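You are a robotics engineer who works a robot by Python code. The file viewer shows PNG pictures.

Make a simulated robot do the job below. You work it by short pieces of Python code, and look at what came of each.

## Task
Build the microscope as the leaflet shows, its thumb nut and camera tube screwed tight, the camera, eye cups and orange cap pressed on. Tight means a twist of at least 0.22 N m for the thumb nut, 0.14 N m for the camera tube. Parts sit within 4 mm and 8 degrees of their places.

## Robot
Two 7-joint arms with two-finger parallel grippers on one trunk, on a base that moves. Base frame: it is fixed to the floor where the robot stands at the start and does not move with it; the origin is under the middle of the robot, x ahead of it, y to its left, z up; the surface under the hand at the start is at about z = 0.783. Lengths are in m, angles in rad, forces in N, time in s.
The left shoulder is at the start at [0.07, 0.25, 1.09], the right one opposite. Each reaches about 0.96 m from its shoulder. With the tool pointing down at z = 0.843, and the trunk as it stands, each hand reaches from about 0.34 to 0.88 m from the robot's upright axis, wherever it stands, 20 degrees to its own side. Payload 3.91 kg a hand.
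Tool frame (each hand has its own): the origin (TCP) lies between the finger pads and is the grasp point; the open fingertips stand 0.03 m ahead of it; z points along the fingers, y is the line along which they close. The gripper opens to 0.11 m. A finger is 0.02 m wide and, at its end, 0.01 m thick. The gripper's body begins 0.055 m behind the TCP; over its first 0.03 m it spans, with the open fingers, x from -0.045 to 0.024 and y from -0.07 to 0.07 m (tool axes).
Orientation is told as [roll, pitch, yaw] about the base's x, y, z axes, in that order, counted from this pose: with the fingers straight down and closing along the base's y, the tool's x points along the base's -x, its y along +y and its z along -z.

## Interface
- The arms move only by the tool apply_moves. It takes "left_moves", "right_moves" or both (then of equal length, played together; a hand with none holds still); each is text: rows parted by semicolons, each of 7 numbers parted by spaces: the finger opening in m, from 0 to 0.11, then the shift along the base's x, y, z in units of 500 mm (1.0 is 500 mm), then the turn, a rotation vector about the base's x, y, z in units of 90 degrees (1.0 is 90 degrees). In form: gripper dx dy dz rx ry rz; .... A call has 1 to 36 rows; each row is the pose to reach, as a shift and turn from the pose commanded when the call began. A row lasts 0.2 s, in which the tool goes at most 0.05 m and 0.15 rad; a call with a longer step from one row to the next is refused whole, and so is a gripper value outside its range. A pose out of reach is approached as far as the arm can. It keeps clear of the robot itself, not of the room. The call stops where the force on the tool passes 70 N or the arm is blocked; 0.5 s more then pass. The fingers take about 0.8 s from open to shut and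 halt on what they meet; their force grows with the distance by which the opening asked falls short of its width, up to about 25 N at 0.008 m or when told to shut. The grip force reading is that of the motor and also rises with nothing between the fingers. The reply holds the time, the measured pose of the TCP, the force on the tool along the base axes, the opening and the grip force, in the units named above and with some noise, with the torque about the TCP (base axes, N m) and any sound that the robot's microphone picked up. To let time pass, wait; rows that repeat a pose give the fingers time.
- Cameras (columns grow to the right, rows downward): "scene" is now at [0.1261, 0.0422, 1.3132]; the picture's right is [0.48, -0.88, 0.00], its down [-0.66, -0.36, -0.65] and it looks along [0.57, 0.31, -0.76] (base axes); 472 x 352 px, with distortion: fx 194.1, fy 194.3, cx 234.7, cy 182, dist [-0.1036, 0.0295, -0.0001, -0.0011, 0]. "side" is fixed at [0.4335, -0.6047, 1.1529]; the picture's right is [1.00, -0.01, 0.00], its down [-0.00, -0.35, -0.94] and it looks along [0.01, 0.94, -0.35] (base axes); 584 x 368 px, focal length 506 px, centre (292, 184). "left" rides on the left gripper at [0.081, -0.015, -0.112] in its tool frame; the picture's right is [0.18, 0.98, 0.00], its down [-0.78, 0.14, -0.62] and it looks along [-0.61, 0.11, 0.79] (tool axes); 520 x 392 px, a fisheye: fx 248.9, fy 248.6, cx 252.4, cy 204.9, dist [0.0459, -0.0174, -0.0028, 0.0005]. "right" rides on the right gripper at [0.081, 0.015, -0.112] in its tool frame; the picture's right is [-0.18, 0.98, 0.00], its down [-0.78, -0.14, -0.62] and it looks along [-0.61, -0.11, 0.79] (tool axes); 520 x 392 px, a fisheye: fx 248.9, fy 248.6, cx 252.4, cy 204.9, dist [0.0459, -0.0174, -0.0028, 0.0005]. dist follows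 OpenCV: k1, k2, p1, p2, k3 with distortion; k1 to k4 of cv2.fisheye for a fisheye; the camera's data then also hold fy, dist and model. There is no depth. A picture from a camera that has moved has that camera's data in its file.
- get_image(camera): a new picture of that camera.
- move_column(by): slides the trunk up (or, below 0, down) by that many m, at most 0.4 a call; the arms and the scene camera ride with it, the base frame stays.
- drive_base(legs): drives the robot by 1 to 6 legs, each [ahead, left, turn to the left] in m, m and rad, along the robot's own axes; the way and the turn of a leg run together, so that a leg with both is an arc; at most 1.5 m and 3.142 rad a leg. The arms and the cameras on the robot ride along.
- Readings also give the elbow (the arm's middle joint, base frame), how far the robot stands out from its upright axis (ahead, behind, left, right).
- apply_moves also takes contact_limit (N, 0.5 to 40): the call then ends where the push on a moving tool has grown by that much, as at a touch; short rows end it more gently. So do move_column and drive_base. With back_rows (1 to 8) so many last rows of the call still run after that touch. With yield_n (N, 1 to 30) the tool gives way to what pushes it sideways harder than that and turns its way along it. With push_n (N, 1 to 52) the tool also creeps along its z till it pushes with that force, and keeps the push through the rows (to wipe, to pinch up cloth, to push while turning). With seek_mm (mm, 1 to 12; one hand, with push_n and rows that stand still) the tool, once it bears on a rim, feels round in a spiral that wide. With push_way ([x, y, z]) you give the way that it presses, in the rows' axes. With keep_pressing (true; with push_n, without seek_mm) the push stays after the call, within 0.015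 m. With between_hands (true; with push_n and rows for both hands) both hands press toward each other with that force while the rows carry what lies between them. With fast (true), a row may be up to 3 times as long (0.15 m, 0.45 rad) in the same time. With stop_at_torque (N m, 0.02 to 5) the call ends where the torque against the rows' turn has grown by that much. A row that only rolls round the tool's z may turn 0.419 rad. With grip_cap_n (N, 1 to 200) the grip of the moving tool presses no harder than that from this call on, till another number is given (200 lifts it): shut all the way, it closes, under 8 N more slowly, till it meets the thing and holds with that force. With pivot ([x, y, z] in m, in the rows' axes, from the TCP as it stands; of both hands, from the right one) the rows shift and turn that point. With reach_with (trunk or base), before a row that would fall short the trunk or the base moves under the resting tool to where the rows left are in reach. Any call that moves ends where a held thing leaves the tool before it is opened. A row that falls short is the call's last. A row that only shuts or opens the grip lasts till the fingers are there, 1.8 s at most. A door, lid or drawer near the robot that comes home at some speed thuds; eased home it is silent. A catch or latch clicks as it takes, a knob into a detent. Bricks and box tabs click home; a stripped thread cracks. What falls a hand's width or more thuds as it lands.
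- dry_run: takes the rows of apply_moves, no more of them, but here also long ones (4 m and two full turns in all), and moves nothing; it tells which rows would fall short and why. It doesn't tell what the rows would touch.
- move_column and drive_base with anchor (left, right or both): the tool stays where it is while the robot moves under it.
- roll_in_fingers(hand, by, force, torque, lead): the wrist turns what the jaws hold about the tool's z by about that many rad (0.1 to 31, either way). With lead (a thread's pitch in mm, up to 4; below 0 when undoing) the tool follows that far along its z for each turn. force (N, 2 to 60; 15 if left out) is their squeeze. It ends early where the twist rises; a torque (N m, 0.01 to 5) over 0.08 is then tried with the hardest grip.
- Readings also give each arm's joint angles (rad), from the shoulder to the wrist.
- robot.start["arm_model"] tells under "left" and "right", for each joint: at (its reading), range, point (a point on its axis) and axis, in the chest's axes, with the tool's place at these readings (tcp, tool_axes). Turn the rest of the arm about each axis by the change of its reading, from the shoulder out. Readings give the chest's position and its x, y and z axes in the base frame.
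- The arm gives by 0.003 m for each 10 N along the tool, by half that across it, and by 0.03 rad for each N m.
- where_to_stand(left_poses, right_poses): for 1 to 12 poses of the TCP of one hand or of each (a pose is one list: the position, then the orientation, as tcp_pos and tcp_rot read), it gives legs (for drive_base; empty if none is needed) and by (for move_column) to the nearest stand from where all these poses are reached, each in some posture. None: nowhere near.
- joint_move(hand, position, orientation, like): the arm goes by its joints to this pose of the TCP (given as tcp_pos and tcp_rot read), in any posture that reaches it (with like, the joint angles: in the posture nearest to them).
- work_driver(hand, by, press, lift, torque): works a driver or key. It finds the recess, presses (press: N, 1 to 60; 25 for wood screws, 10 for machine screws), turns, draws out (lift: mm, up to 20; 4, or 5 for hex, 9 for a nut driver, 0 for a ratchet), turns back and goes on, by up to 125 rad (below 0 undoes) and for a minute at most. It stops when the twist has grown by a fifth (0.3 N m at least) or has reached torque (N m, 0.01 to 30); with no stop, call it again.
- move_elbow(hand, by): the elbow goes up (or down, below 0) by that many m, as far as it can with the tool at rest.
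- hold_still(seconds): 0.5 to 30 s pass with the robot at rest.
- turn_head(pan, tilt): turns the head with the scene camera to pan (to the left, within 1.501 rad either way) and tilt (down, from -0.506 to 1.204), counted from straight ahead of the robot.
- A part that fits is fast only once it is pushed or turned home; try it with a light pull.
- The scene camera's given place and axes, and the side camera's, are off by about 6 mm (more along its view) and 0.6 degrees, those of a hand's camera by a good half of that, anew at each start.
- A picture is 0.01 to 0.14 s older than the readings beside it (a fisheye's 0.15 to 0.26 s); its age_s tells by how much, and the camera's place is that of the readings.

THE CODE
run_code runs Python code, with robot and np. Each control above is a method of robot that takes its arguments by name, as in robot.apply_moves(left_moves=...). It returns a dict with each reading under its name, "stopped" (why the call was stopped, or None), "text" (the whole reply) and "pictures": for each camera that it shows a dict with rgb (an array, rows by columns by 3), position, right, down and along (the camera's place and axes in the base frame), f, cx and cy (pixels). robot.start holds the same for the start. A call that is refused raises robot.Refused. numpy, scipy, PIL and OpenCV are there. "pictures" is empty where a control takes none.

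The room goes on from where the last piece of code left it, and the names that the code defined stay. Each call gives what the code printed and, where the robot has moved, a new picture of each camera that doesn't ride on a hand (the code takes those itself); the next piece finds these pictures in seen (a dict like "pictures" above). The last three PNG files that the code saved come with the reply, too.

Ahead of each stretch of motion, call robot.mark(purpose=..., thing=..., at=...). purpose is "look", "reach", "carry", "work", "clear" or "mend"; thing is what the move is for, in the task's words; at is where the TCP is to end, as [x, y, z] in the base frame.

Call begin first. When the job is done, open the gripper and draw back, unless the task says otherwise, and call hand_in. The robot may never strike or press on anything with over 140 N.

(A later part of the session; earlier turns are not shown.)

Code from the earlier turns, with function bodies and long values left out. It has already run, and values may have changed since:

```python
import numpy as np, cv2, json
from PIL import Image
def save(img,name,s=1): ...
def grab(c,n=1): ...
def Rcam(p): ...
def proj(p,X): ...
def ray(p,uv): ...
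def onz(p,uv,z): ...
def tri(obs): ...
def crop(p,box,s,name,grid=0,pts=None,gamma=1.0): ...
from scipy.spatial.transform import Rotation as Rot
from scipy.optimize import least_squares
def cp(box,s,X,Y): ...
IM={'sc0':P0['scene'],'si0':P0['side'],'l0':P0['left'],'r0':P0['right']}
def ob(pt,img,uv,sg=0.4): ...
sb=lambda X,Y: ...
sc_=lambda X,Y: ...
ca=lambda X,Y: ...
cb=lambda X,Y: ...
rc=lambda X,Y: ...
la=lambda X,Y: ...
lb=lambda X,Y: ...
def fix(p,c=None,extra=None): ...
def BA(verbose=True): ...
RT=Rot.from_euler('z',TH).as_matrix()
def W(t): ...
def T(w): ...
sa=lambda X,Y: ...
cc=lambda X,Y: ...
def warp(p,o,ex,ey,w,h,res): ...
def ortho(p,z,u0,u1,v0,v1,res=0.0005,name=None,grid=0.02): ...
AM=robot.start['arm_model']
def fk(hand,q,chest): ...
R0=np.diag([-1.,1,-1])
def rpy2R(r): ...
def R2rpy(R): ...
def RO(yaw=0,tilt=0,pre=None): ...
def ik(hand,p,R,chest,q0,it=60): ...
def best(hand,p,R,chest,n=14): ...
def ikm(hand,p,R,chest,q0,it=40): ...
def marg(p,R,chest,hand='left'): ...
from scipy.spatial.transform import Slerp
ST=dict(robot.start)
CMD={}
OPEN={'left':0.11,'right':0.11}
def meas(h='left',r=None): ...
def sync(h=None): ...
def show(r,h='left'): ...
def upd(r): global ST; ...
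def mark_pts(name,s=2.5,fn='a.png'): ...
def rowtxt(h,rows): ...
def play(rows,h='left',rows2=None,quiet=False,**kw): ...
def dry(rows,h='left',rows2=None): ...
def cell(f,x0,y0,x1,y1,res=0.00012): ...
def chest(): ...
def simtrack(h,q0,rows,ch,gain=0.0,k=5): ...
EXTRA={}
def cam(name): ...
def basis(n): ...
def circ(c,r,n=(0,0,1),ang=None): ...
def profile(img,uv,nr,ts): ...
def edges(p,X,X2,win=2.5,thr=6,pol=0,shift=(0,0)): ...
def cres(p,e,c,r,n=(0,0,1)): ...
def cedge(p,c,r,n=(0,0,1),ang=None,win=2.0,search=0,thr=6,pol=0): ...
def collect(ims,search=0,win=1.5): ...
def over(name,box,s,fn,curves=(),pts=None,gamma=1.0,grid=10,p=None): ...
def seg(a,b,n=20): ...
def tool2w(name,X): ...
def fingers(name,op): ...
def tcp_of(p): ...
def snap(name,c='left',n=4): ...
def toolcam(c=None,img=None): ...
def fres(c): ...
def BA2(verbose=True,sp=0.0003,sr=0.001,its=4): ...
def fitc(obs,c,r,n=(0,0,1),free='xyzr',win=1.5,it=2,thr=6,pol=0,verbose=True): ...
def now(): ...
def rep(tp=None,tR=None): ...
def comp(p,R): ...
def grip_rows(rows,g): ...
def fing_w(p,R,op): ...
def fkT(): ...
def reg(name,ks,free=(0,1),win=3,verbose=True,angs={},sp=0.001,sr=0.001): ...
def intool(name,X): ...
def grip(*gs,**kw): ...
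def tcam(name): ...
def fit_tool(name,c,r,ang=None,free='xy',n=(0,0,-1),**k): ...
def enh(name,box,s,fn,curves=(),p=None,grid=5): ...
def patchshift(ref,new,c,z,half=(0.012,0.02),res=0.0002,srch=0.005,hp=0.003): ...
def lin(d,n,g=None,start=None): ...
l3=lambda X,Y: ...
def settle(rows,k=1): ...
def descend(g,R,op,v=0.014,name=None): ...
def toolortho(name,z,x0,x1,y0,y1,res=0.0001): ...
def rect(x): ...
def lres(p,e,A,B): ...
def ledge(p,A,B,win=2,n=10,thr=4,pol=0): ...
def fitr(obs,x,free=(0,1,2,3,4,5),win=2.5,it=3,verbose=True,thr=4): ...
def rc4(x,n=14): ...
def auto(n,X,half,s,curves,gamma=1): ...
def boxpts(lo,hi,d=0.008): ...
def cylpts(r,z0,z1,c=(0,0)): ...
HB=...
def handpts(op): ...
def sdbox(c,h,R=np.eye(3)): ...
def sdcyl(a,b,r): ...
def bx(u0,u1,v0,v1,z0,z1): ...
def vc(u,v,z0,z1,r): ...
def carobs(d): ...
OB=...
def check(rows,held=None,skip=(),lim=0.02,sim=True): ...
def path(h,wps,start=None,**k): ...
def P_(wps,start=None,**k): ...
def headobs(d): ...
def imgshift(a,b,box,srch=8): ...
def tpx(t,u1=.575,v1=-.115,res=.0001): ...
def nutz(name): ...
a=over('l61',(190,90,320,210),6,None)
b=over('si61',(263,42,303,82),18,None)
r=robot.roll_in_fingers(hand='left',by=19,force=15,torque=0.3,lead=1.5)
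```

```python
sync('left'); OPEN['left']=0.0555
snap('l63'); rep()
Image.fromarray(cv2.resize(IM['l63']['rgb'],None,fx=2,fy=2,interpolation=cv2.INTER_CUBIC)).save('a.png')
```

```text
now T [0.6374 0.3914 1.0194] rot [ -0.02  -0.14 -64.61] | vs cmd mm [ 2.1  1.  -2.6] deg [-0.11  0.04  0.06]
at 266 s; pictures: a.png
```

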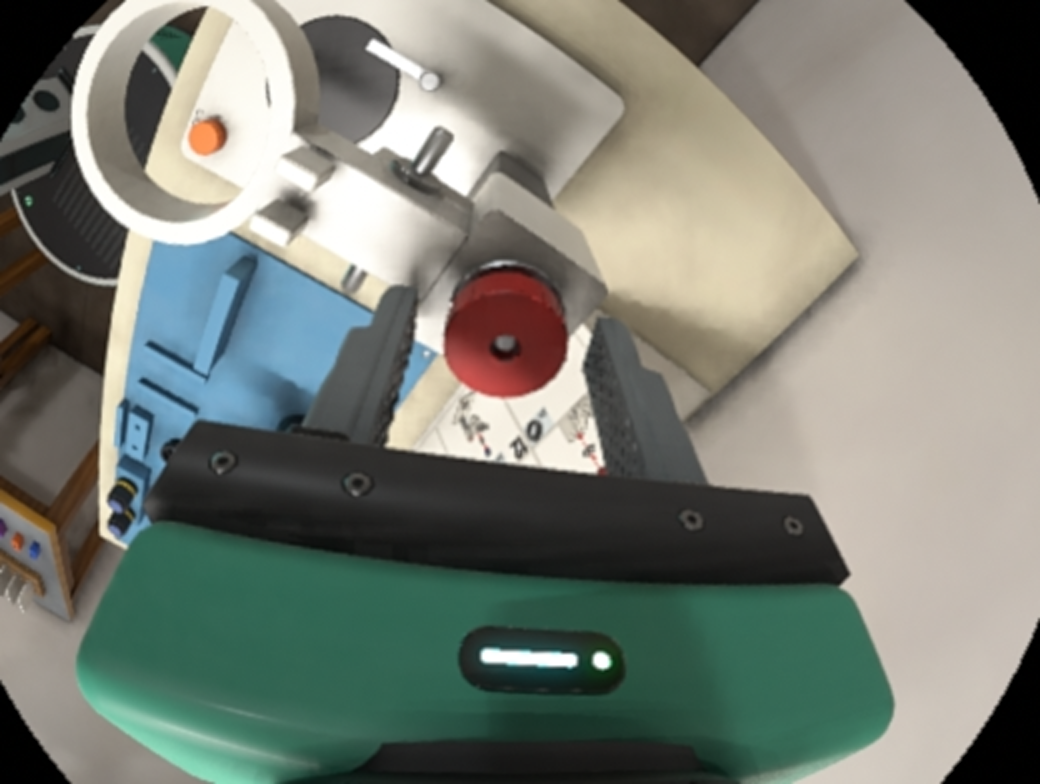

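```python
print(EXTRA)
for n in ['l41','l43','l46','l51','l52','l53','l54','l55','l58','l59','l60','l61','l63']:
    p,R=IM[n]['tcp']; print(n,T(p),np.round(Rot.from_matrix(RT.T@R@R0.T).as_euler('xyz',degrees=True),1),T(np.array(cam(n)['position'])))
def pincurves(name,u,z,vt=(0.357,0.425),vh=(0.372,0.410),r=0.00325):
    cs=[]; o=np.array(cam(name)['position']); a=W([0,1,0])
    for v0,v1 in zip(vt,vh):
        c=W([u,v0,z]); s=np.cross(a,c-o); s/=np.linalg.norm(s)
        cs+=[circ(c,r,a,np.arange(0,360,20)),seg(c+s*r,W([u,v1,z])+s*r,8),seg(c-s*r,W([u,v1,z])-s*r,8)]
    return cs
def tile(names,c,half,s,fn,cf=None,cols=3,e=True):
    ims=[]
    for n in names:
        x,y=proj(cam(n),c)[0]; h,w=cam(n)['rgb'].shape[:2]; x=int(np.clip(x,half,w-half)); y=int(np.clip(y,half,h-half))
        im=(enh if e else over)(n,(x-half,y-half,x+half,y+half),s,None,cf(n) if cf else (),grid=10).copy(); cv2.putText(im,n,(5,im.shape[0]-8),0,0.6,(255,0,255),2); ims.append(im)
    while len(ims)%cols: ims.append(ims[0]*0)
    Image.fromarray(np.vstack([np.hstack(ims[i:i+cols]) for i in range(0,len(ims),cols)])).save(fn)
tile(['l63','l58','l54','l52','l46','l43'],W([.5865,.391,.953]),52,5,'a.png',lambda n:pincurves(n,.5865,.953))
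```

```text
{'l0': array([ 0.    ,  0.0001, -0.0001,  0.0009,  0.    , -0.0002]), 'l1': array([-0.0004, -0.0002,  0.0002, -0.0016,  0.0016,  0.0001]), 'l3': array([ 0.0005, -0.0002, -0.0002, -0.0011, -0.0022, -0.0004]), 'l4': array([-0.0001,  0.0003,  0.0001,  0.002 ,  0.0011,  0.0001]), 'l5': array([-0.0001, -0.0001,  0.0002,  0.0002, -0.0002, -0.    ]), 'r0': array([ 0.0001,  0.0002, -0.0001,  0.0007, -0.0003,  0.0006]), 'r1': array([-0.0001, -0.0001,  0.0001, -0.0005,  0.0003, -0.0005]), 'sc0': array([0.    , 0.    , 0.    , 0.    , 0.    , 0.0001]), 'si0': array([ 0.    ,  0.    , -0.    , -0.    , -0.    , -0.0001]), 'l8': array([ 0.0003,  0.0008, -0.0015, -0.0001, -0.0002, -0.0006])}
l41 [0.6412 0.1924 0.8946] [-0.2 22.1  0.3] [0.6129 0.1794 1.0239]
l43 [0.6432 0.1921 0.8464] [-0.  22.   0.3] [0.6145 0.1787 0.9756]
l46 [0.6442 0.3923 0.9789] [ 0.1 22.9  0.4] [0.6176 0.3787 1.1086]
l51 [0.6378 0.3913 1.0305] [-0.1 -0.2 11.3] [0.5664 0.3637 1.1393]
l52 [0.6371 0.3914 1.0256] [-0.1 -0.2 11.4] [0.5658 0.3636 1.1344]
l53 [0.6385 0.3913 1.0089] [-0.1 -0.3 11.3] [0.5669 0.3637 1.1176]
l54 [0.6379 0.3912 1.0089] [-0.1 -0.3 11.3] [0.5664 0.3637 1.1177]
l55 [ 0.516  -0.2115  0.8682] [ 0.1  0.  20.1] [ 0.4503 -0.2498  0.9773]
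l58 [0.6352 0.3923 1.0429] [ 0.3  0.1 20. ] [0.5697 0.3537 1.1521]
l59 [0.6362 0.3907 1.039 ] [ 0.2  0.  20. ] [0.5706 0.3522 1.1481]
l60 [0.636  0.3922 1.0275] [ 0.3  0.1 20.1] [0.5706 0.3535 1.1367]
l61 [0.6368 0.3924 1.0261] [   0.1   -0.2 -159.6] [0.7027 0.4312 1.1349]
l63 [0.6374 0.3914 1.0194] [ -0.   -0.1 -64.6] [0.5932 0.4537 1.1283]
at 266 s; pictures: a.png
```

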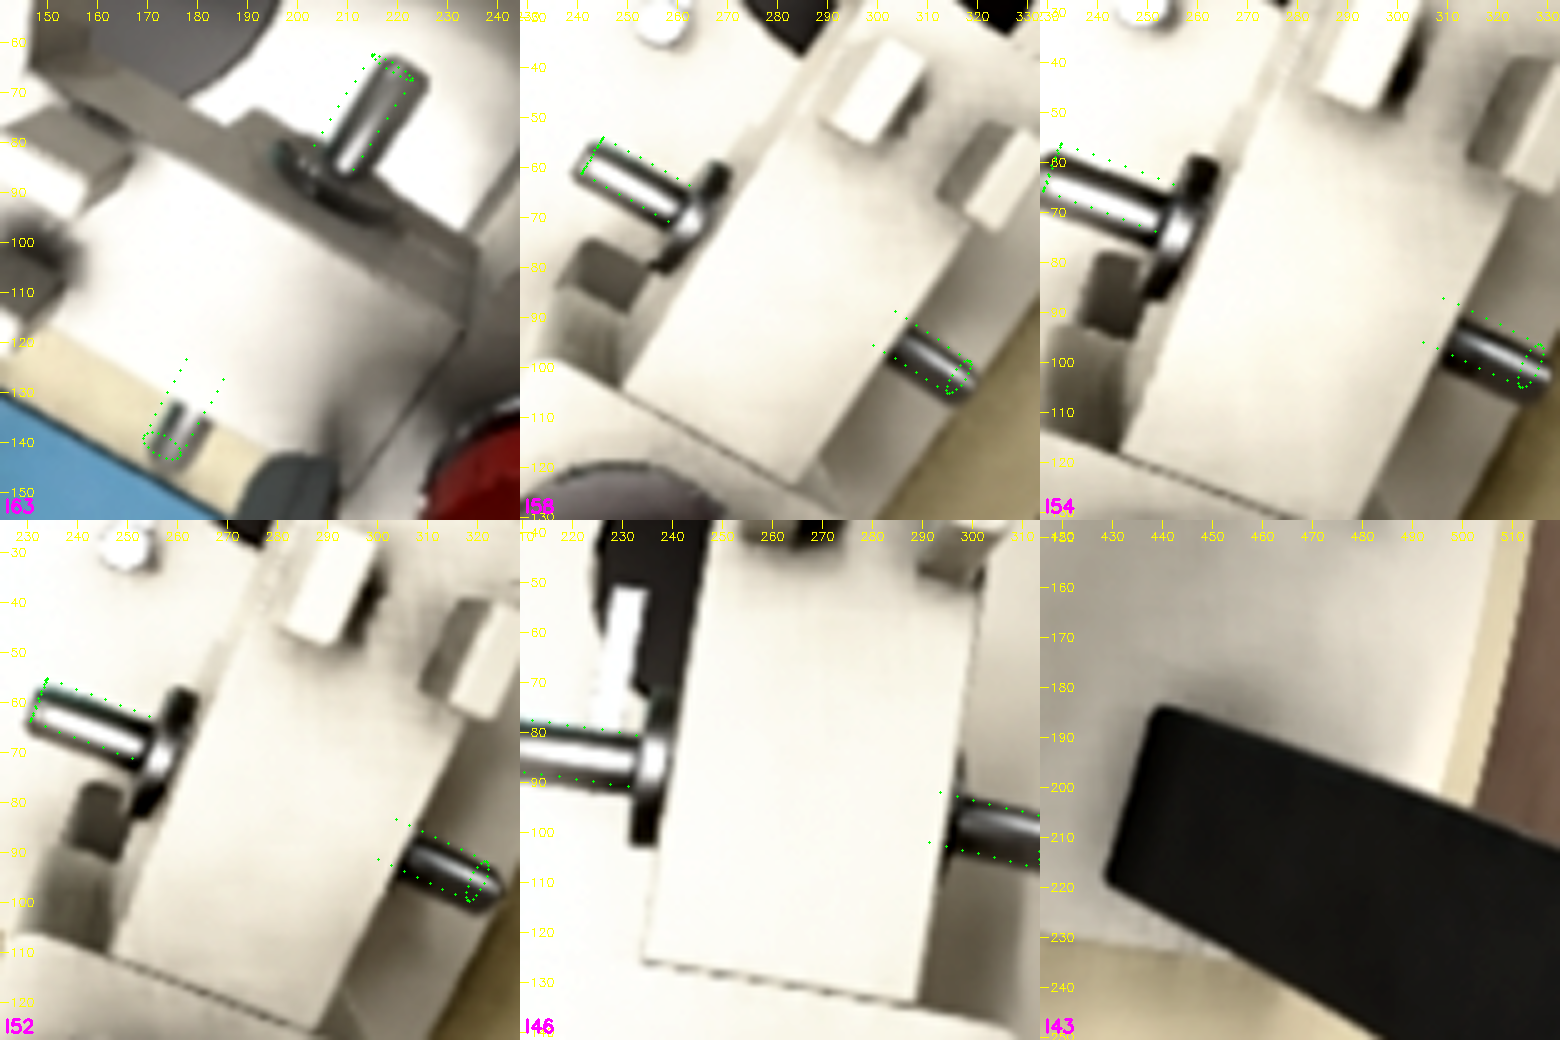

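```python
def pinlines(p,x):
    u,z,r,vR,vL=x[:5]; o=np.array(p['position']); a=W([0,1,0]); L={}
    for nm,(v0,v1) in {'R':(vR+.001,vR+.012),'L':(vL-.001,vL-.013)}.items():
        c=W([u,v0,z]); s=np.cross(a,c-o); s/=np.linalg.norm(s)
        L[nm+'1']=(c+s*r,W([u,v1,z])+s*r); L[nm+'2']=(c-s*r,W([u,v1,z])-s*r)
    return L
def fitpin(obs,x,free=(0,1,2),it=3,win=2.5):
    x=np.array(x,float); free=list(free); ps=[(cam(o),s) for o,s in obs]
    for i in range(it):
        E=[(p,k,ledge(p,*pinlines(p,x)[k],win if i==0 else 1.3,thr=4)) for p,s in ps for k in s]
        def f(d):
            y=x.copy(); y[free]+=d*.001
            return np.concatenate([lres(p,e,*pinlines(p,y)[k]) for p,k,e in E if len(e)]+[d*.02])
        s=least_squares(f,np.zeros(len(free)),loss='cauchy',f_scale=.4); x[free]+=s.x*.001
    print(np.round(x,4),'med %.2f'%np.median(np.abs(s.fun)),[round(float(np.mean(lres(p,e,*pinlines(p,x)[k]))),1) for p,k,e in E if len(e)]); return x
x0=[.5878,.953,.0031,.356,.426]
for n in ['l63','l58','l54','l52','l59','l60','l51','l53']:
    print(n,end=' '); fitpin([(n,['L1','L2'])],x0,(0,2))
    print('   R',end=' '); fitpin([(n,['R1','R2'])],x0,(0,2))
tile(['l63','l61','l60','l59'],W([.5878,.391,.953]),60,6,'a.png',lambda n:pincurves(n,.5878,.953,(.356,.426)),cols=2)
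```

```text
l63 [0.5884 0.953  0.0038 0.356  0.426 ] med 0.10 [-0.0, 0.0]
   R [0.5884 0.953  0.0036 0.356  0.426 ] med 0.00 [-0.0, 0.0]
l58 [0.5884 0.953  0.003  0.356  0.426 ] med 0.01 [-0.0, 0.0]
   R [0.5877 0.953  0.0038 0.356  0.426 ] med 0.00 [-0.0, -0.0]
l54 [0.5891 0.953  0.003  0.356  0.426 ] med 0.10 [0.0, -0.0]
   R [0.5873 0.953  0.0027 0.356  0.426 ] med 0.03 [0.0, -0.0]
l52 [0.5884 0.953  0.003  0.356  0.426 ] med 0.09 [-0.0, -0.0]
   R [0.5879 0.953  0.0038 0.356  0.426 ] med 0.09 [-0.0, -0.0]
l59 [0.5884 0.953  0.003  0.356  0.426 ] med 0.01 [-0.0, -0.0]
   R [0.5878 0.953  0.0038 0.356  0.426 ] med 0.00 [0.0, -0.0]
l60 [0.5883 0.953  0.0031 0.356  0.426 ] med 0.10 [-0.0, -0.0]
   R [0.5877 0.953  0.0038 0.356  0.426 ] med 0.09 [0.0, -0.0]
l51 [0.5883 0.953  0.003  0.356  0.426 ] med 0.10 [-0.0, 0.0]
   R [0.5877 0.953  0.0038 0.356  0.426 ] med 0.01 [0.0, -0.0]
l53 [0.589 0.953 0.003 0.356 0.426] med 0.10 [0.0, 0.0]
   R [0.5872 0.953  0.0027 0.356  0.426 ] med 0.05 [-0.0, -0.0]
at 266 s; pictures: a.png
```

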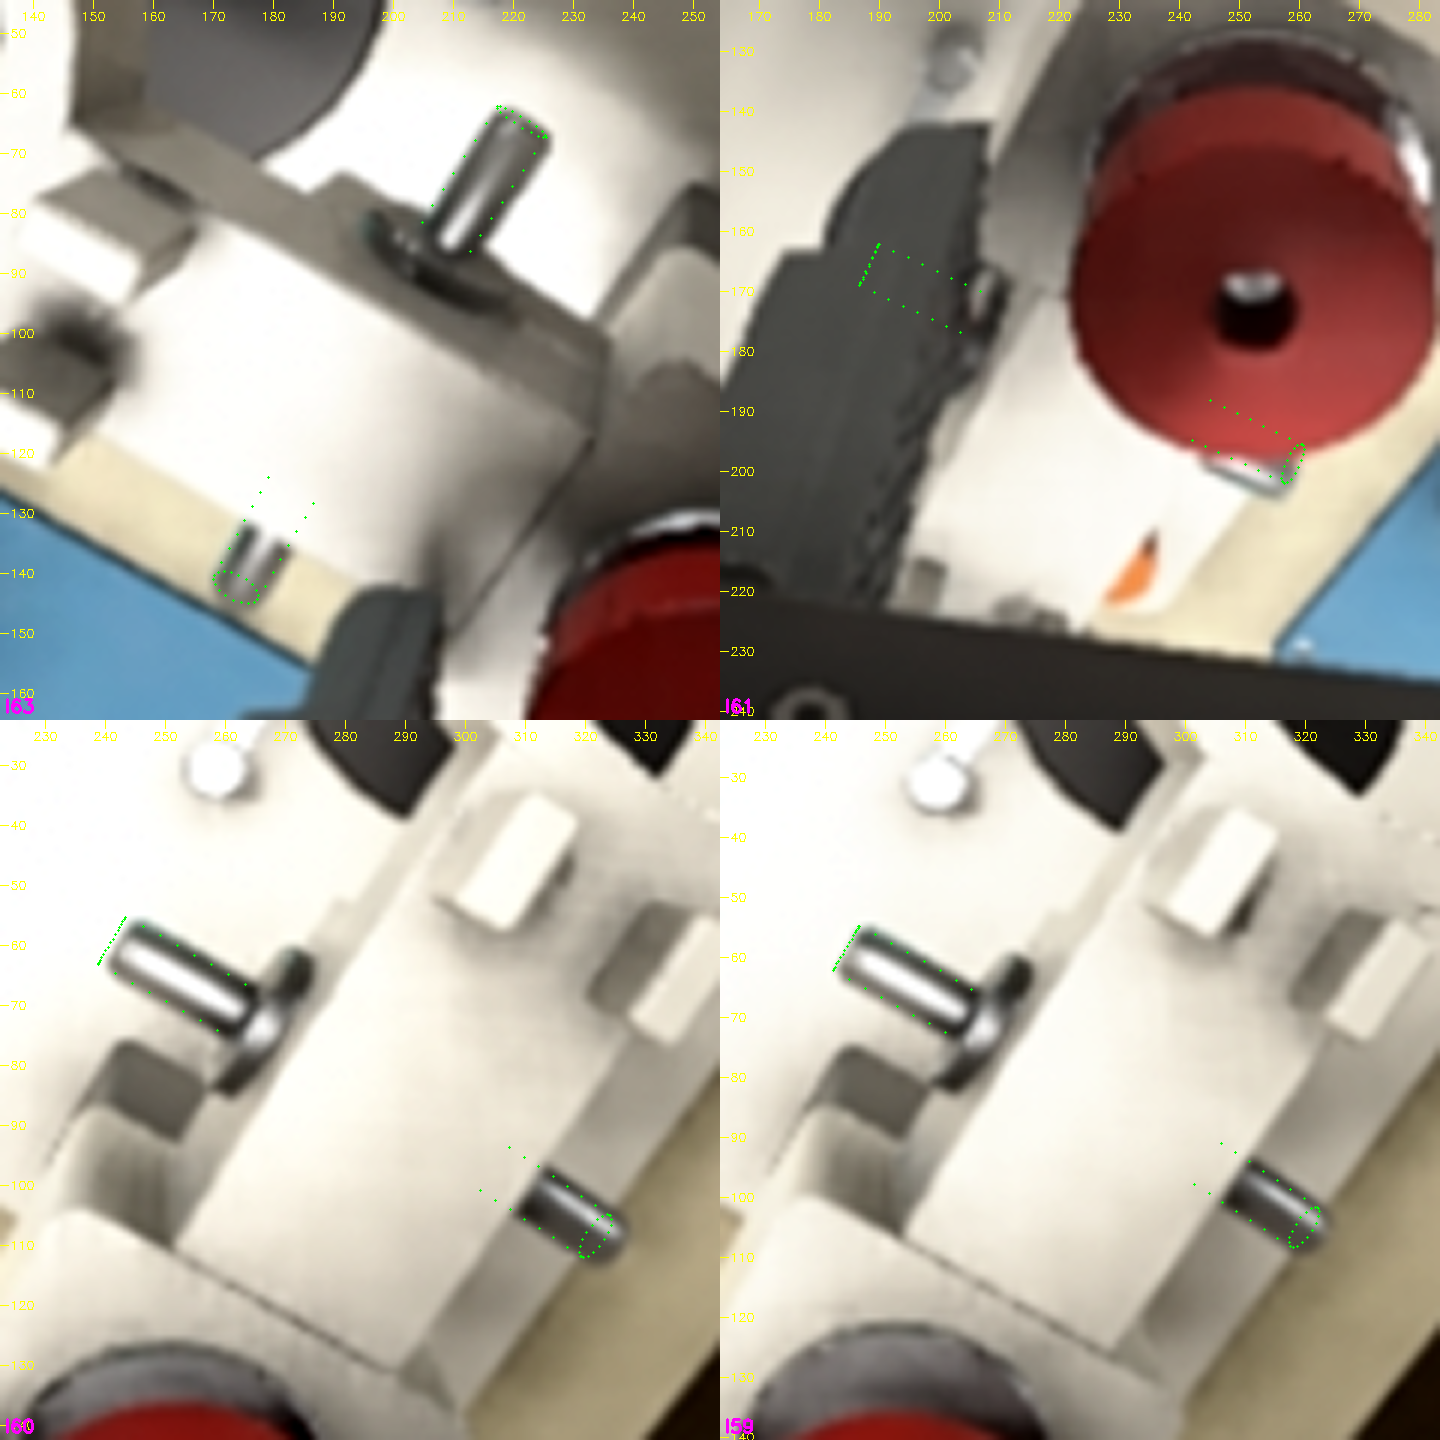

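```python
snap('si63','side',n=12)
def boxc(u0,u1,v0,v1,z0,z1,n=10):
    c=[]
    for z in(z0,z1):
        Q=[W([u0,v0,z]),W([u1,v0,z]),W([u1,v1,z]),W([u0,v1,z])]; c+=[seg(Q[i],Q[(i+1)%4],n) for i in range(4)]
    for u in(u0,u1):
        for v in(v0,v1): c.append(seg(W([u,v,z0]),W([u,v,z1]),n))
    return c
cs=pincurves('si63',.588,.953,(.356,.426),r=.0038)+boxc(.6124,.6624,.363,.420,.92,.9755)+[circ(W([.502,.391,.975]),.0472)]
enh('si63',(200,55,305,115),14,'a.png',cs)
enh('si63',(200,55,305,115),14,'b.png')
cs=pincurves('l63',.588,.953,(.356,.426),r=.0038)+boxc(.6124,.6624,.363,.420,.92,.9755,20)+[circ(W([.502,.391,.975]),.0472),circ(W([.502,.391,.975]),.038),circ(W([.588,.410,.953]),.0085,W([0,1,0]))]+boxc(.55,.6124,.376,.406,.935,.9755,20)
over('l63',(30,0,320,200),5,'c.png',cs);
```

```text
at 266 s; pictures: a.png, b.png, c.png
```

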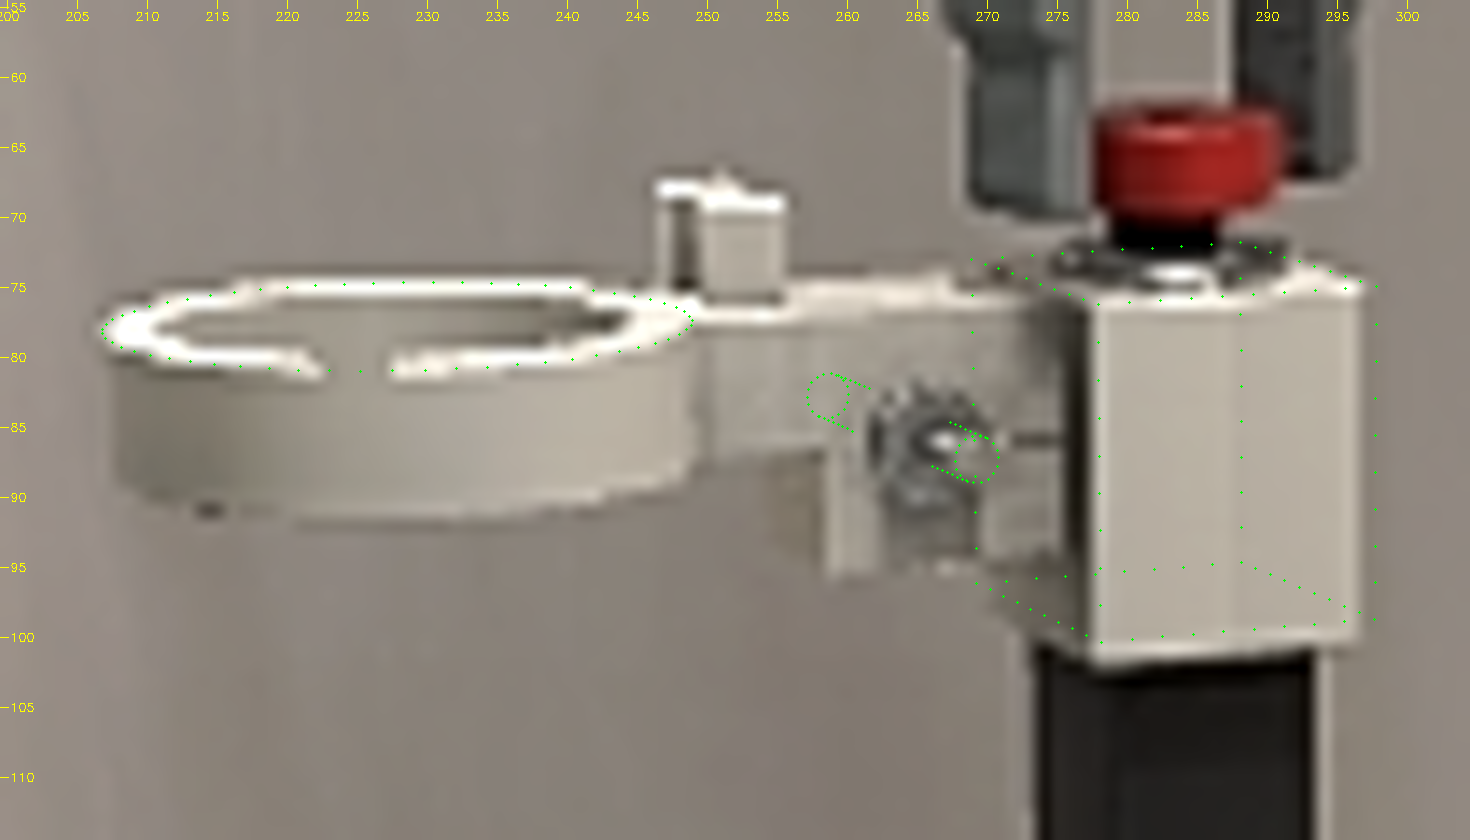

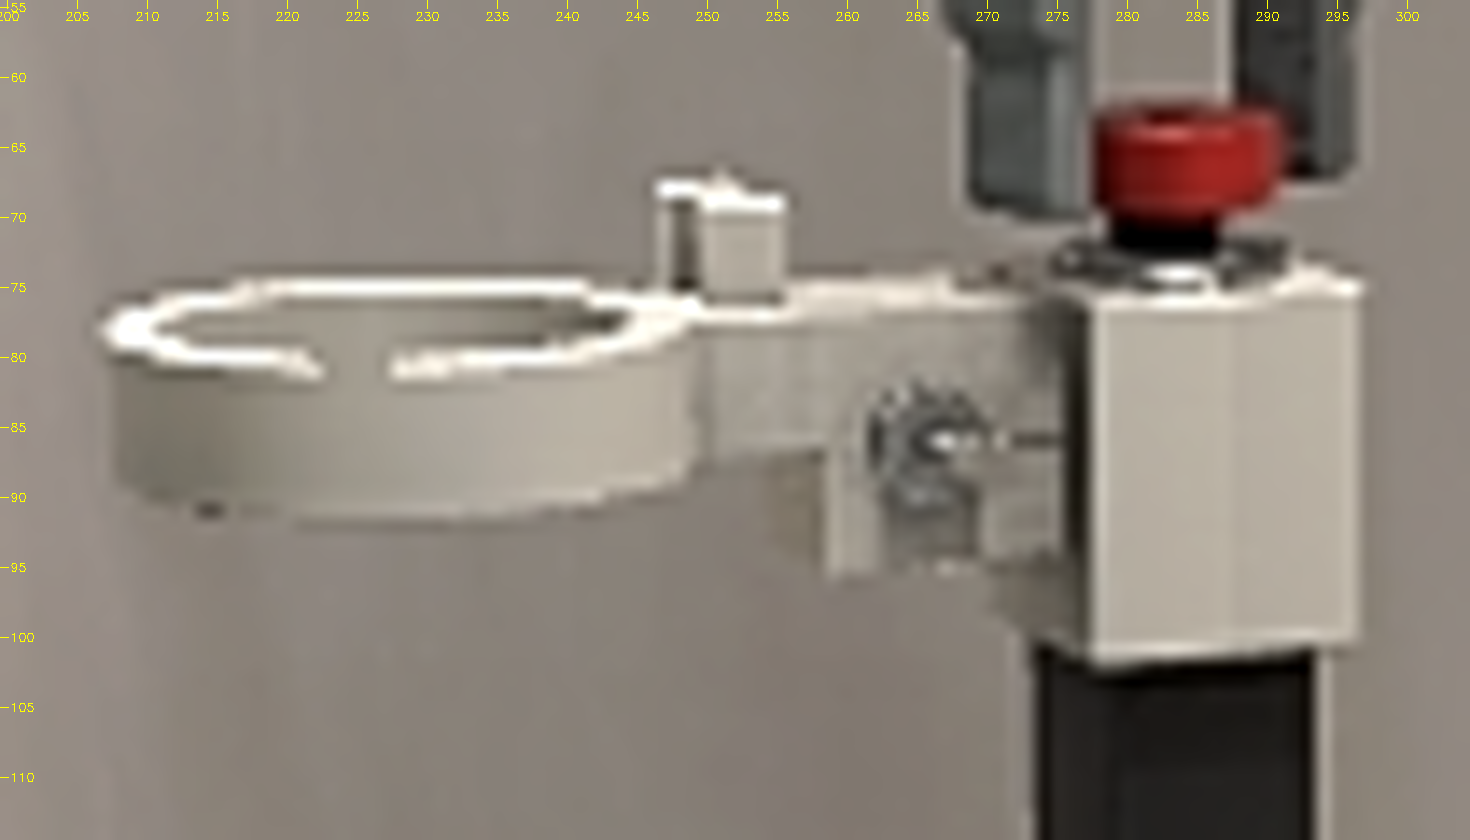

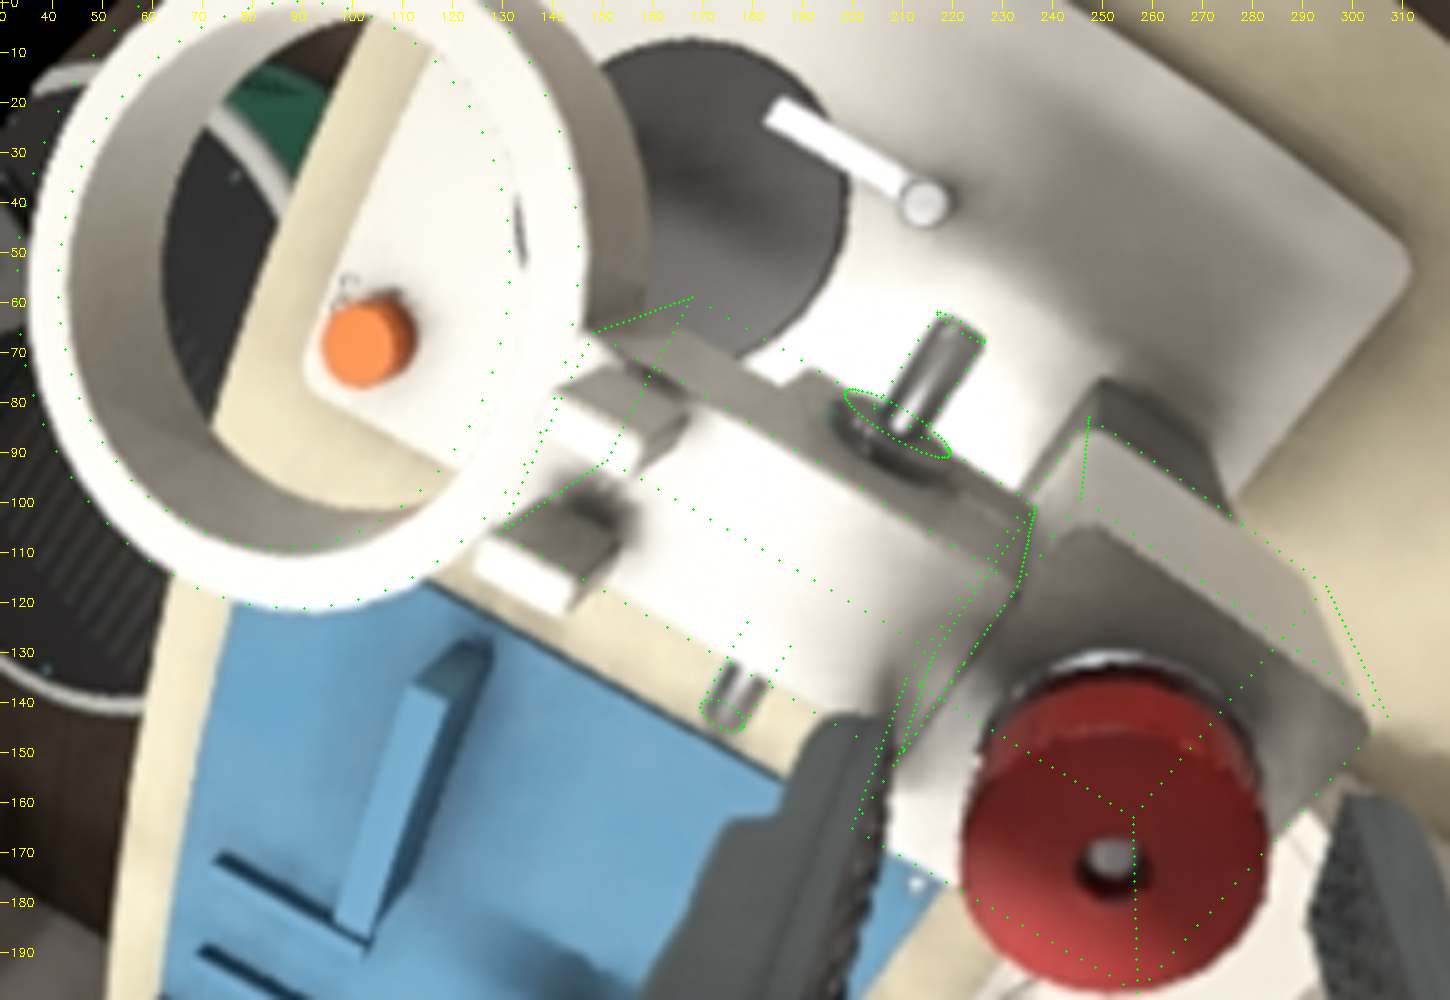

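```python
print({k:(v.min(0).round(3),v.max(0).round(3)) for k,v in HB.items()}); print(np.array(AM['left']['range']).round(2).tolist())
def ringsd(u,v,z0,z1,r0,r1):
    def f(P):
        rr=np.hypot(P[:,0]-u,P[:,1]-v); d=np.stack([np.abs(rr-(r0+r1)/2)-(r1-r0)/2,np.abs(P[:,2]-(z0+z1)/2)-(z1-z0)/2],1); return np.linalg.norm(np.maximum(d,0),axis=1)+np.minimum(d.max(1),0)
    return f
OB['carrier']=[ringsd(.502,.391,.950,.9755,.038,.0472),bx(.545,.613,.376,.406,.951,.9755),bx(.574,.613,.376,.406,.932,.9755),bx(.6124,.662,.363,.420,.917,.9755),bx(.553,.568,.376,.406,.975,.992)]
OB['nut']=[vc(.6374,.3913,.975,1.003,.02)]
OB['pins']=[sdcyl([.588,.356,.953],[.588,.426,.953],.004)]
for k in['sleeve','column','base','cap','clips','csup','rails']:
    G=np.stack(np.meshgrid(np.arange(.35,.75,.004),np.arange(-.35,.55,.004),np.arange(.786,1.05,.004),indexing='ij'),-1).reshape(-1,3)
    d=np.min([f(G) for f in OB[k]],0); Q=G[d<0]; print(k,(Q.min(0).round(3),Q.max(0).round(3)) if len(Q) else None)
```

```text
{'body': (array([-0.047, -0.072, -0.235]), array([ 0.047,  0.072, -0.055])), 'cam': (array([ 0.04, -0.04, -0.15]), array([ 0.116,  0.008, -0.1  ]))}
[[-1.15, 2.97], [-0.4, 2.57], [-2.57, 2.57], [0.03, 2.51], [-2.86, 2.86], [-2.01, 2.01], [-3.0, 3.0]]
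sleeve (array([0.622, 0.37 , 0.798]), array([0.654, 0.41 , 0.914]))
column (array([0.626, 0.378, 0.794]), array([0.646, 0.402, 0.994]))
base (array([0.418, 0.298, 0.786]), array([0.666, 0.482, 0.794]))
cap (array([0.43 , 0.314, 0.794]), array([0.45, 0.33, 0.81]))
clips (array([0.554, 0.354, 0.794]), array([0.562, 0.43 , 0.806]))
csup (array([0.498, 0.142, 0.786]), array([0.506, 0.242, 0.822]))
rails (array([ 0.51 , -0.174,  0.786]), array([ 0.554, -0.146,  0.79 ]))
at 266 s; pictures: none, as the robot has not moved
```

```python
KN={'A':np.array([.5041,-.2682]),'B':np.array([.6219,-.1892])}
def knob_tool(t,hc=0.005,xin=0.007):
    s=np.sign(t) if abs(t)>1 else 0; a=np.radians(t); d=np.array([np.sin(a),0,np.cos(a)])
    A=np.array([s*xin,0,.03]); Cn=np.array([s*.01,0,.03])
    bottom=A+d*((Cn-A)@d+hc)       # centre of knob's underside in tool axes
    return bottom,d
def knobpts(b,d):
    e1=np.array([0,1.,0]); e2=np.cross(e1,d)
    return np.array([b-d*h+.0187*(np.cos(a)*e1+np.sin(a)*e2) for h in(0,.01,.02) for a in np.linspace(0,2*np.pi,24,endpoint=False)])
def clearance(p,R,op,skip=(),held=None):
    H=handpts(op); res={}
    if held is not None: H['held']=held
    for k,v in H.items():
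        Pt=T(p+v@R.T)
        for o,fs in OB.items():
            if o in skip: continue
            res[k+'-'+o]=min(f(Pt).min() for f in fs)
    return sorted([(round(float(v)*1000,1),k) for k,v in res.items()])[:3]
LIM=np.array(AM['left']['range'])
def posture(p,R,q0,ch=None,n=25):
    ch=chest() if ch is None else ch
    t,Rc,_,_=fk('left',q0,ch); sl=Slerp([0,1],Rot.from_matrix([Rc,R]))
    rows=[(t+(p-t)*s,sl(s).as_matrix()) for s in np.linspace(0,1,n)]+[(p,R)]*2
    q=simtrack('left',q0,rows,ch,0.012)[-1]; t,Rc,_,_=fk('left',q,ch)
    return q,np.linalg.norm(t-p)*1000,np.minimum(q-LIM[:,0],LIM[:,1]-q).min()
q0=np.array([1.3,1.3,-1.4,1.6,1.4,-1.5,-0.5])
for side,sv,yaw in(('L',-1,-90),('L',-1,90),('R',1,-90),('R',1,90)):
  for tp in(-50,-35,35,50):
    tl=tp+90*(1 if (sv*np.sign(yaw))>0 else -1)
    if abs(tl)>70: continue
    b,d=knob_tool(tp)
    for phi in(-30,-45,-60):
        R=RO(yaw,tl,[0,phi,0]); p=W([.588,.391-sv*.017,.953])-R@b
        q,e,m=posture(p,R,q0)
        print(side,yaw,tp,tl,phi,'err %.1f margin %.2f'%(e,m),q.round(2),clearance(p,R,.044,skip=('pins',)))
```

```text
L -90 -50 40 -30 err 0.0 margin 0.17 [ 1.43  1.78 -1.92  1.37  2.69 -0.92 -2.37] [(-3.6, 'fing-carrier'), (12.2, 'fing-nut'), (13.8, 'fing-column')]
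L -90 -50 40 -45 err 0.0 margin 0.16 [ 1.81  1.9  -2.21  1.44  2.7  -0.81 -2.61] [(-0.5, 'fing-carrier'), (5.5, 'body-carrier'), (15.5, 'fing-nut')]
L -90 -50 40 -60 err 0.0 margin 0.19 [ 2.21  2.09 -2.37  1.46  2.55 -0.81 -2.76] [(2.9, 'body-carrier'), (4.7, 'fing-carrier'), (21.1, 'fing-nut')]
L -90 -35 55 -30 err 20.7 margin 0.00 [ 1.76  1.68 -2.33  1.13  2.86 -1.22 -2.6 ] [(-3.7, 'fing-carrier'), (12.2, 'fing-nut'), (14.0, 'fing-column')]
L -90 -35 55 -45 err 3.4 margin 0.00 [ 2.25  1.86 -2.57  1.18  2.79 -1.17 -2.71] [(-1.1, 'fing-carrier'), (15.5, 'fing-nut'), (17.7, 'fing-column')]
L -90 -35 55 -60 err 0.0 margin 0.01 [ 2.48  2.04 -2.56  1.2   2.62 -1.19 -2.86] [(2.2, 'fing-carrier'), (19.2, 'fing-nut'), (21.4, 'fing-column')]
L 90 35 -55 -30 err 38.8 margin 0.00 [ 1.29  1.65 -1.95  1.12  2.86 -1.23  0.49] [(-3.7, 'fing-carrier'), (12.2, 'fing-nut'), (14.0, 'fing-column')]
L 90 35 -55 -45 err 8.9 margin 0.00 [ 2.11  1.81 -2.54  1.18  2.86 -1.16  0.36] [(-1.1, 'fing-carrier'), (15.5, 'fing-nut'), (17.7, 'fing-column')]
L 90 35 -55 -60 err 9.5 margin 0.00 [ 2.38  1.98 -2.57  1.2   2.76 -1.15  0.21] [(2.2, 'fing-carrier'), (19.2, 'fing-nut'), (21.4, 'fing-column')]
L 90 50 -40 -30 err 0.0 margin 0.05 [ 1.16  1.77 -1.73  1.37  2.81 -0.89  0.69] [(-3.6, 'fing-carrier'), (12.2, 'fing-nut'), (13.8, 'fing-column')]
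L 90 50 -40 -45 err 0.0 margin 0.05 [ 1.67  1.87 -2.14  1.44  2.82 -0.78  0.46] [(-0.5, 'fing-carrier'), (15.5, 'fing-nut'), (18.6, 'fing-column')]
L 90 50 -40 -60 err 0.0 margin 0.12 [ 2.07  2.02 -2.36  1.46  2.75 -0.76  0.26] [(4.7, 'fing-carrier'), (18.7, 'body-carrier'), (21.1, 'fing-nut')]
R -90 35 -55 -30 err 0.0 margin 0.17 [ 1.23  1.34 -1.73  1.87  0.54 -1.84 -0.23] [(-3.7, 'fing-carrier'), (12.6, 'fing-nut'), (14.0, 'fing-column')]
R -90 35 -55 -45 err 0.0 margin 0.17 [ 1.16  1.36 -1.72  1.92  0.37 -1.83  0.  ] [(-1.1, 'fing-carrier'), (15.9, 'fing-nut'), (17.7, 'fing-column')]
R -90 35 -55 -60 err 0.0 margin 0.15 [ 1.1   1.35 -1.72  1.94  0.19 -1.86  0.24] [(2.7, 'fing-carrier'), (19.7, 'fing-nut'), (21.4, 'fing-column')]
R -90 50 -40 -30 err 0.0 margin 0.42 [ 1.18  1.49 -1.61  1.97  0.6  -1.59 -0.31] [(-2.9, 'fing-carrier'), (12.6, 'fing-nut'), (13.8, 'fing-column')]
R -90 50 -40 -45 err 0.0 margin 0.45 [ 1.11  1.51 -1.64  2.04  0.36 -1.55 -0.04] [(0.1, 'fing-carrier'), (15.9, 'fing-nut'), (18.6, 'fing-column')]
R -90 50 -40 -60 err 0.0 margin 0.43 [ 1.04  1.5  -1.68  2.06  0.1  -1.58  0.23] [(5.2, 'fing-carrier'), (18.7, 'body-carrier'), (21.5, 'fing-nut')]
R 90 -50 40 -30 err 0.0 margin 0.18 [ 1.07  1.48 -1.49  1.97  0.6  -1.59  2.83] [(-2.9, 'fing-carrier'), (12.6, 'fing-nut'), (13.8, 'fing-column')]
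R 90 -50 40 -45 err 0.0 margin 0.00 [ 1.02  1.51 -1.54  2.04  0.35 -1.56  3.  ] [(0.1, 'fing-carrier'), (5.5, 'body-carrier'), (15.9, 'fing-nut')]
R 90 -50 40 -60 err 0.0 margin 0.13 [ 1.49  1.49 -2.16  2.06  0.12 -1.57 -2.87] [(2.9, 'body-carrier'), (5.2, 'fing-carrier'), (21.5, 'fing-nut')]
R 90 -35 55 -30 err 0.0 margin 0.14 [ 0.98  1.35 -1.44  1.87  0.49 -1.87  2.85] [(-3.7, 'fing-carrier'), (12.6, 'fing-nut'), (14.0, 'fing-column')]
R 90 -35 55 -45 err 0.0 margin 0.00 [ 1.67  1.3  -2.32  1.92  0.49 -1.77 -3.  ] [(-1.1, 'fing-carrier'), (15.9, 'fing-nut'), (17.7, 'fing-column')]
R 90 -35 55 -60 err 0.0 margin 0.19 [ 1.61  1.29 -2.33  1.94  0.33 -1.82 -2.75] [(2.7, 'fing-carrier'), (19.7, 'fing-nut'), (21.4, 'fing-column')]
at 266 s; pictures: none, as the robot has not moved
```

```python
for kn in 'AB':
  for tp in(-50,-45,40,45,50):
    b,d=knob_tool(tp)
    for yaw in(-150,-120,-90,-60,-45,-30,-15,0,15,30,45,60,90):
        R=RO(yaw,tp); p=W([*KN[kn],.785])-R@b
        cl=clearance(p,R,.056,skip=('knob'+kn,)); cl=[c for c in cl if c[1]!='fing-table']
        if cl[0][0]<4: continue
        q,e,m=posture(p,R,q0)
        if e<1 and m>0.08: print(kn,tp,yaw,'margin %.2f'%m,q.round(2),cl)
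```

```text
A -50 -150 margin 0.28 [ 1.25 -0.02 -2.03  1.28  0.78 -1.72 -0.69] [(32.3, 'body-table'), (46.2, 'fing-eph')]
A -50 -120 margin 0.18 [ 1.23 -0.18 -2.02  0.87  1.11 -1.83 -0.51] [(32.3, 'body-table'), (52.6, 'fing-cam')]
A -50 60 margin 0.85 [ 0.96  0.52 -1.39  1.25  2.01 -0.91  1.75] [(11.5, 'body-cam'), (21.6, 'body-epR')]
A -45 -150 margin 0.33 [ 1.26  0.02 -1.98  1.31  0.8  -1.68 -0.71] [(39.9, 'body-table'), (46.0, 'fing-eph')]
A -45 -120 margin 0.22 [ 1.24 -0.12 -1.96  0.94  1.11 -1.79 -0.5 ] [(39.9, 'body-table'), (51.9, 'fing-cam')]
A -45 -90 margin 0.13 [ 1.19 -0.27 -1.93  0.47  1.35 -1.87 -0.36] [(42.6, 'body-table'), (45.4, 'fing-cam')]
A -45 60 margin 0.91 [ 0.98  0.51 -1.41  1.28  1.9  -0.92  1.87] [(12.5, 'body-cam'), (21.8, 'body-epR')]
A 40 -150 margin 0.64 [ 1.05  0.32 -1.38  0.98  1.86 -1.36 -1.72] [(16.0, 'body-cam'), (17.7, 'cam-knobB')]
A 40 -90 margin 0.96 [ 0.94  0.59 -1.43  1.56  1.25 -0.67 -0.29] [(6.3, 'cam-epL'), (17.6, 'cam-eph')]
A 40 -60 margin 0.81 [ 0.86  0.56 -1.41  1.7   0.53 -0.83  0.68] [(5.2, 'cam-epR'), (6.3, 'cam-epL')]
A 40 -45 margin 0.79 [ 0.85  0.51 -1.42  1.72  0.34 -1.01  1.02] [(15.9, 'cam-epR'), (27.5, 'body-epR')]
A 40 -30 margin 0.79 [ 0.86  0.44 -1.45  1.71  0.24 -1.21  1.3 ] [(20.8, 'body-epR'), (36.5, 'cam-table')]
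A 40 -15 margin 0.60 [ 0.89  0.36 -1.49  1.66  0.22 -1.41  1.54] [(10.9, 'body-epR'), (38.0, 'fing-epR')]
A 40 0 margin 0.43 [ 0.92  0.27 -1.51  1.57  0.25 -1.57  1.76] [(21.3, 'body-epR'), (40.4, 'fing-eph')]
A 40 15 margin 0.30 [ 0.95  0.19 -1.52  1.46  0.33 -1.71  1.96] [(40.7, 'cam-table'), (40.9, 'body-epR')]
A 40 30 margin 0.19 [ 0.98  0.11 -1.53  1.33  0.43 -1.81  2.15] [(39.1, 'cam-table'), (45.7, 'fing-eph')]
A 40 45 margin 0.13 [ 1.02  0.03 -1.54  1.18  0.57 -1.88  2.34] [(48.8, 'fing-eph'), (54.3, 'cam-table')]
A 40 60 margin 0.09 [ 1.06 -0.03 -1.55  1.01  0.71 -1.92  2.52] [(51.3, 'fing-cam'), (51.4, 'fing-eph')]
A 45 -150 margin 0.60 [ 1.03  0.3  -1.35  0.91  1.93 -1.4  -1.79] [(7.8, 'cam-knobB'), (8.7, 'body-cam')]
A 45 -45 margin 0.77 [ 0.79  0.52 -1.39  1.74  0.21 -0.97  1.06] [(13.1, 'cam-epR'), (18.5, 'body-epR')]
A 45 -30 margin 0.79 [ 0.81  0.45 -1.44  1.72  0.11 -1.2   1.33] [(12.2, 'body-epR'), (23.0, 'cam-table')]
A 45 -15 margin 0.59 [ 0.85  0.36 -1.48  1.67  0.09 -1.41  1.56] [(5.0, 'body-epR'), (33.6, 'fing-epR')]
A 45 0 margin 0.41 [ 0.88  0.26 -1.51  1.58  0.13 -1.6   1.77] [(20.9, 'body-epR'), (37.4, 'body-eph')]
A 45 15 margin 0.26 [ 0.92  0.17 -1.53  1.45  0.22 -1.75  1.96] [(30.1, 'cam-table'), (41.2, 'body-epR')]
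A 45 30 margin 0.15 [ 0.96  0.08 -1.54  1.31  0.34 -1.86  2.15] [(27.5, 'cam-table'), (46.0, 'fing-eph')]
A 45 45 margin 0.08 [ 1.   -0.   -1.55  1.14  0.5  -1.92  2.33] [(46.7, 'cam-table'), (49.8, 'fing-eph')]
A 50 -45 margin 0.76 [ 0.72  0.53 -1.35  1.75  0.07 -0.92  1.09] [(6.9, 'cam-table'), (9.6, 'body-epR')]
A 50 -30 margin 0.78 [ 0.76  0.45 -1.42  1.73 -0.03 -1.17  1.36] [(4.2, 'body-epR'), (11.2, 'cam-table')]
A 50 0 margin 0.39 [ 0.85  0.25 -1.51  1.57  0.02 -1.62  1.77] [(20.9, 'body-epR'), (31.3, 'body-eph')]
A 50 15 margin 0.22 [ 0.89  0.15 -1.53  1.44  0.11 -1.78  1.96] [(21.1, 'cam-table'), (41.7, 'body-epR')]
A 50 30 margin 0.11 [ 0.94  0.05 -1.55  1.28  0.25 -1.9   2.14] [(18.2, 'cam-table'), (46.2, 'fing-eph')]
B 40 -120 margin 0.84 [ 1.01  0.5  -1.27  0.95  1.9  -1.17 -1.52] [(8.2, 'fing-light'), (10.1, 'cam-leaflet')]
B 40 -60 margin 1.01 [ 0.93  0.69 -1.38  1.5   0.91 -0.63  0.29] [(11.0, 'fing-light'), (18.1, 'body-light')]
B 40 -45 margin 0.95 [ 0.9   0.66 -1.36  1.56  0.58 -0.78  0.75] [(4.5, 'fing-light'), (11.4, 'cam-epL')]
B 40 15 margin 0.50 [ 0.98  0.38 -1.45  1.4   0.36 -1.5   1.79] [(7.9, 'fing-cam'), (16.2, 'fing-light')]
B 40 60 margin 0.23 [ 1.08  0.12 -1.47  0.92  0.63 -1.78  2.29] [(8.6, 'fing-cam'), (14.1, 'body-cam')]
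B 40 90 margin 0.22 [ 1.15 -0.12 -1.47  0.34  0.86 -1.78  2.49] [(14.1, 'body-cam'), (20.7, 'fing-cam')]
B 45 -60 margin 0.99 [ 0.88  0.71 -1.35  1.52  0.84 -0.54  0.32] [(6.0, 'fing-light'), (12.2, 'body-light')]
B 45 15 margin 0.47 [ 0.95  0.36 -1.45  1.4   0.24 -1.53  1.82] [(7.9, 'fing-cam'), (13.3, 'cam-knobA')]
B 50 15 margin 0.45 [ 0.92  0.35 -1.45  1.4   0.13 -1.56  1.84] [(5.1, 'cam-knobA'), (6.9, 'cam-table')]
at 266 s; pictures: none, as the robot has not moved
```

```python
tpA=-50; bA,dA=knob_tool(tpA); RgA=RO(-125,tpA); gA=W([*KN['A'],.785])-RgA@bA
RpL=RO(-90,40,[0,-60,0]); pL=W([.588,.408,.953])-RpL@bA
print(bA,dA,T(gA),T(pL),T(RpL@dA))
p0,R0c=CMD['left']
up=np.array([0,0,1.])
wps=[(p0+up*.05,R0c,.058),(W([.55,.1,1.06]),RO(-90,-10),.058),(gA+up*.10+W([0,.04,0]),RO(-120,-42),.058),(gA+up*.035,RgA,.058)]
rows=settle(P_(wps,blend=[.03,.2,.07],slow0=(.01,.015)))
Q=check(rows); print(Q[::3].round(2))
dry(rows)
full=[rows[i] for i in range(0,len(rows),2)]+[(gA,RgA,.05),(gA+up*.1,RgA,.05),(W([.5,.1,1.06]),RO(-100,-10),.05),(W([.5,.4,1.08]),RO(-90,20,[0,-30,0]),.05),(pL+W([0,.05,.03]),RpL,.05),(pL,RpL,.05)]
dry(full);
```

```text
[-0.0126  0.      0.0347] [-0.766   0.      0.6428] [ 0.4935 -0.2833  0.8169] [0.572  0.4399 0.9622] [ 0. -1.  0.]
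23 rows; near: {'fing-carrier': (18.9, 0), 'fing-nut': (5.8, 0)}
  q end [ 1.29 -0.11 -1.98  1.04  1.07 -1.87 -0.52] min margin [1.58 0.29 0.59 0.59 1.42 0.   2.18]
[[ 0.43  1.44 -0.38  1.43  1.44 -1.61 -0.82]
 [ 0.55  1.4  -0.39  1.61  1.4  -1.76 -0.73]
 [ 0.73  1.2  -0.54  1.84  1.29 -1.94 -0.59]
 [ 0.96  0.97 -0.88  1.92  1.2  -2.01 -0.45]
 [ 1.22  0.68 -1.36  1.83  1.14 -2.01 -0.34]
 [ 1.33  0.31 -1.66  1.54  1.11 -1.99 -0.36]
 [ 1.3  -0.04 -1.89  1.15  1.06 -1.92 -0.49]
 [ 1.29 -0.11 -1.97  1.04  1.06 -1.88 -0.53]]
23 rows: every row is in reach
18 rows: every row is in reach
at 266 s; pictures: scene, side
```

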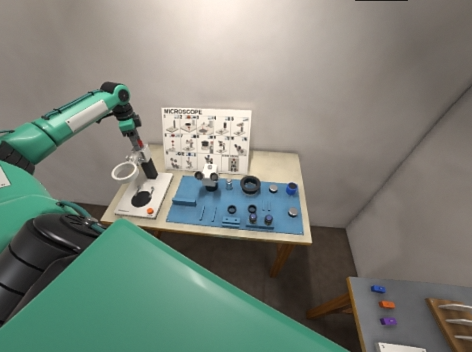

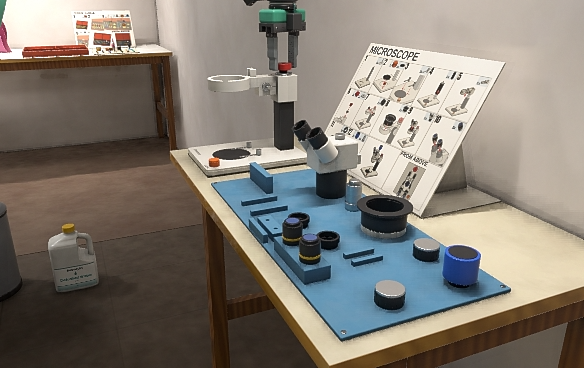

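```python
RgA=RO(-130,tpA); gA=W([*KN['A'],.785])-RgA@bA
wps=[(p0+up*.045,R0c,.058),(W([.58,.12,1.04]),RO(-90,8),.058),(gA+up*.10+W([0.02,.07,0]),RO(-122,-30),.058),(gA+up*.035,RgA,.058)]
rows=settle(P_(wps,blend=[.025,.2,.07],slow0=(.01,.015)))
Q=check(rows,lim=.04); print(Q[::3].round(2))
if np.minimum(Q-LIM[:,0],LIM[:,1]-Q).min()>0.05:
    robot.mark(purpose="reach",thing="left focus knob",at=[float(x) for x in gA])
    play(rows); rep(); snap('l64',n=6)
    over('l64',(130,40,390,260),4,'a.png',[circ(W([*KN['A'],.805]),.0187),circ(W([*KN['A'],.785]),.0187)]+fingers('l64',ST['left_opening']))
```

```text
23 rows; near: {'fing-column': (20.7, 0), 'fing-carrier': (18.9, 0), 'fing-nut': (5.8, 0), 'fing-pins': (38.3, 0), 'fing-knobA': (22.4, 21), 'fing-table': (39.5, 21)}
  q end [ 1.19 -0.06 -1.79  1.1   0.8  -1.95 -0.63] min margin [1.58 0.35 0.77 0.64 1.41 0.01 2.18]
[[ 0.43  1.44 -0.38  1.43  1.44 -1.61 -0.82]
 [ 0.51  1.4  -0.38  1.58  1.46 -1.69 -0.76]
 [ 0.61  1.23 -0.45  1.78  1.41 -1.73 -0.68]
 [ 0.77  0.99 -0.66  1.88  1.23 -1.83 -0.61]
 [ 0.96  0.69 -1.01  1.82  0.99 -1.96 -0.57]
 [ 1.11  0.36 -1.35  1.57  0.88 -2.   -0.59]
 [ 1.16  0.04 -1.66  1.22  0.77 -1.99 -0.64]
 [ 1.18 -0.05 -1.78  1.1   0.78 -1.96 -0.64]]
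at 266 s; pictures: none, as the robot has not moved
```

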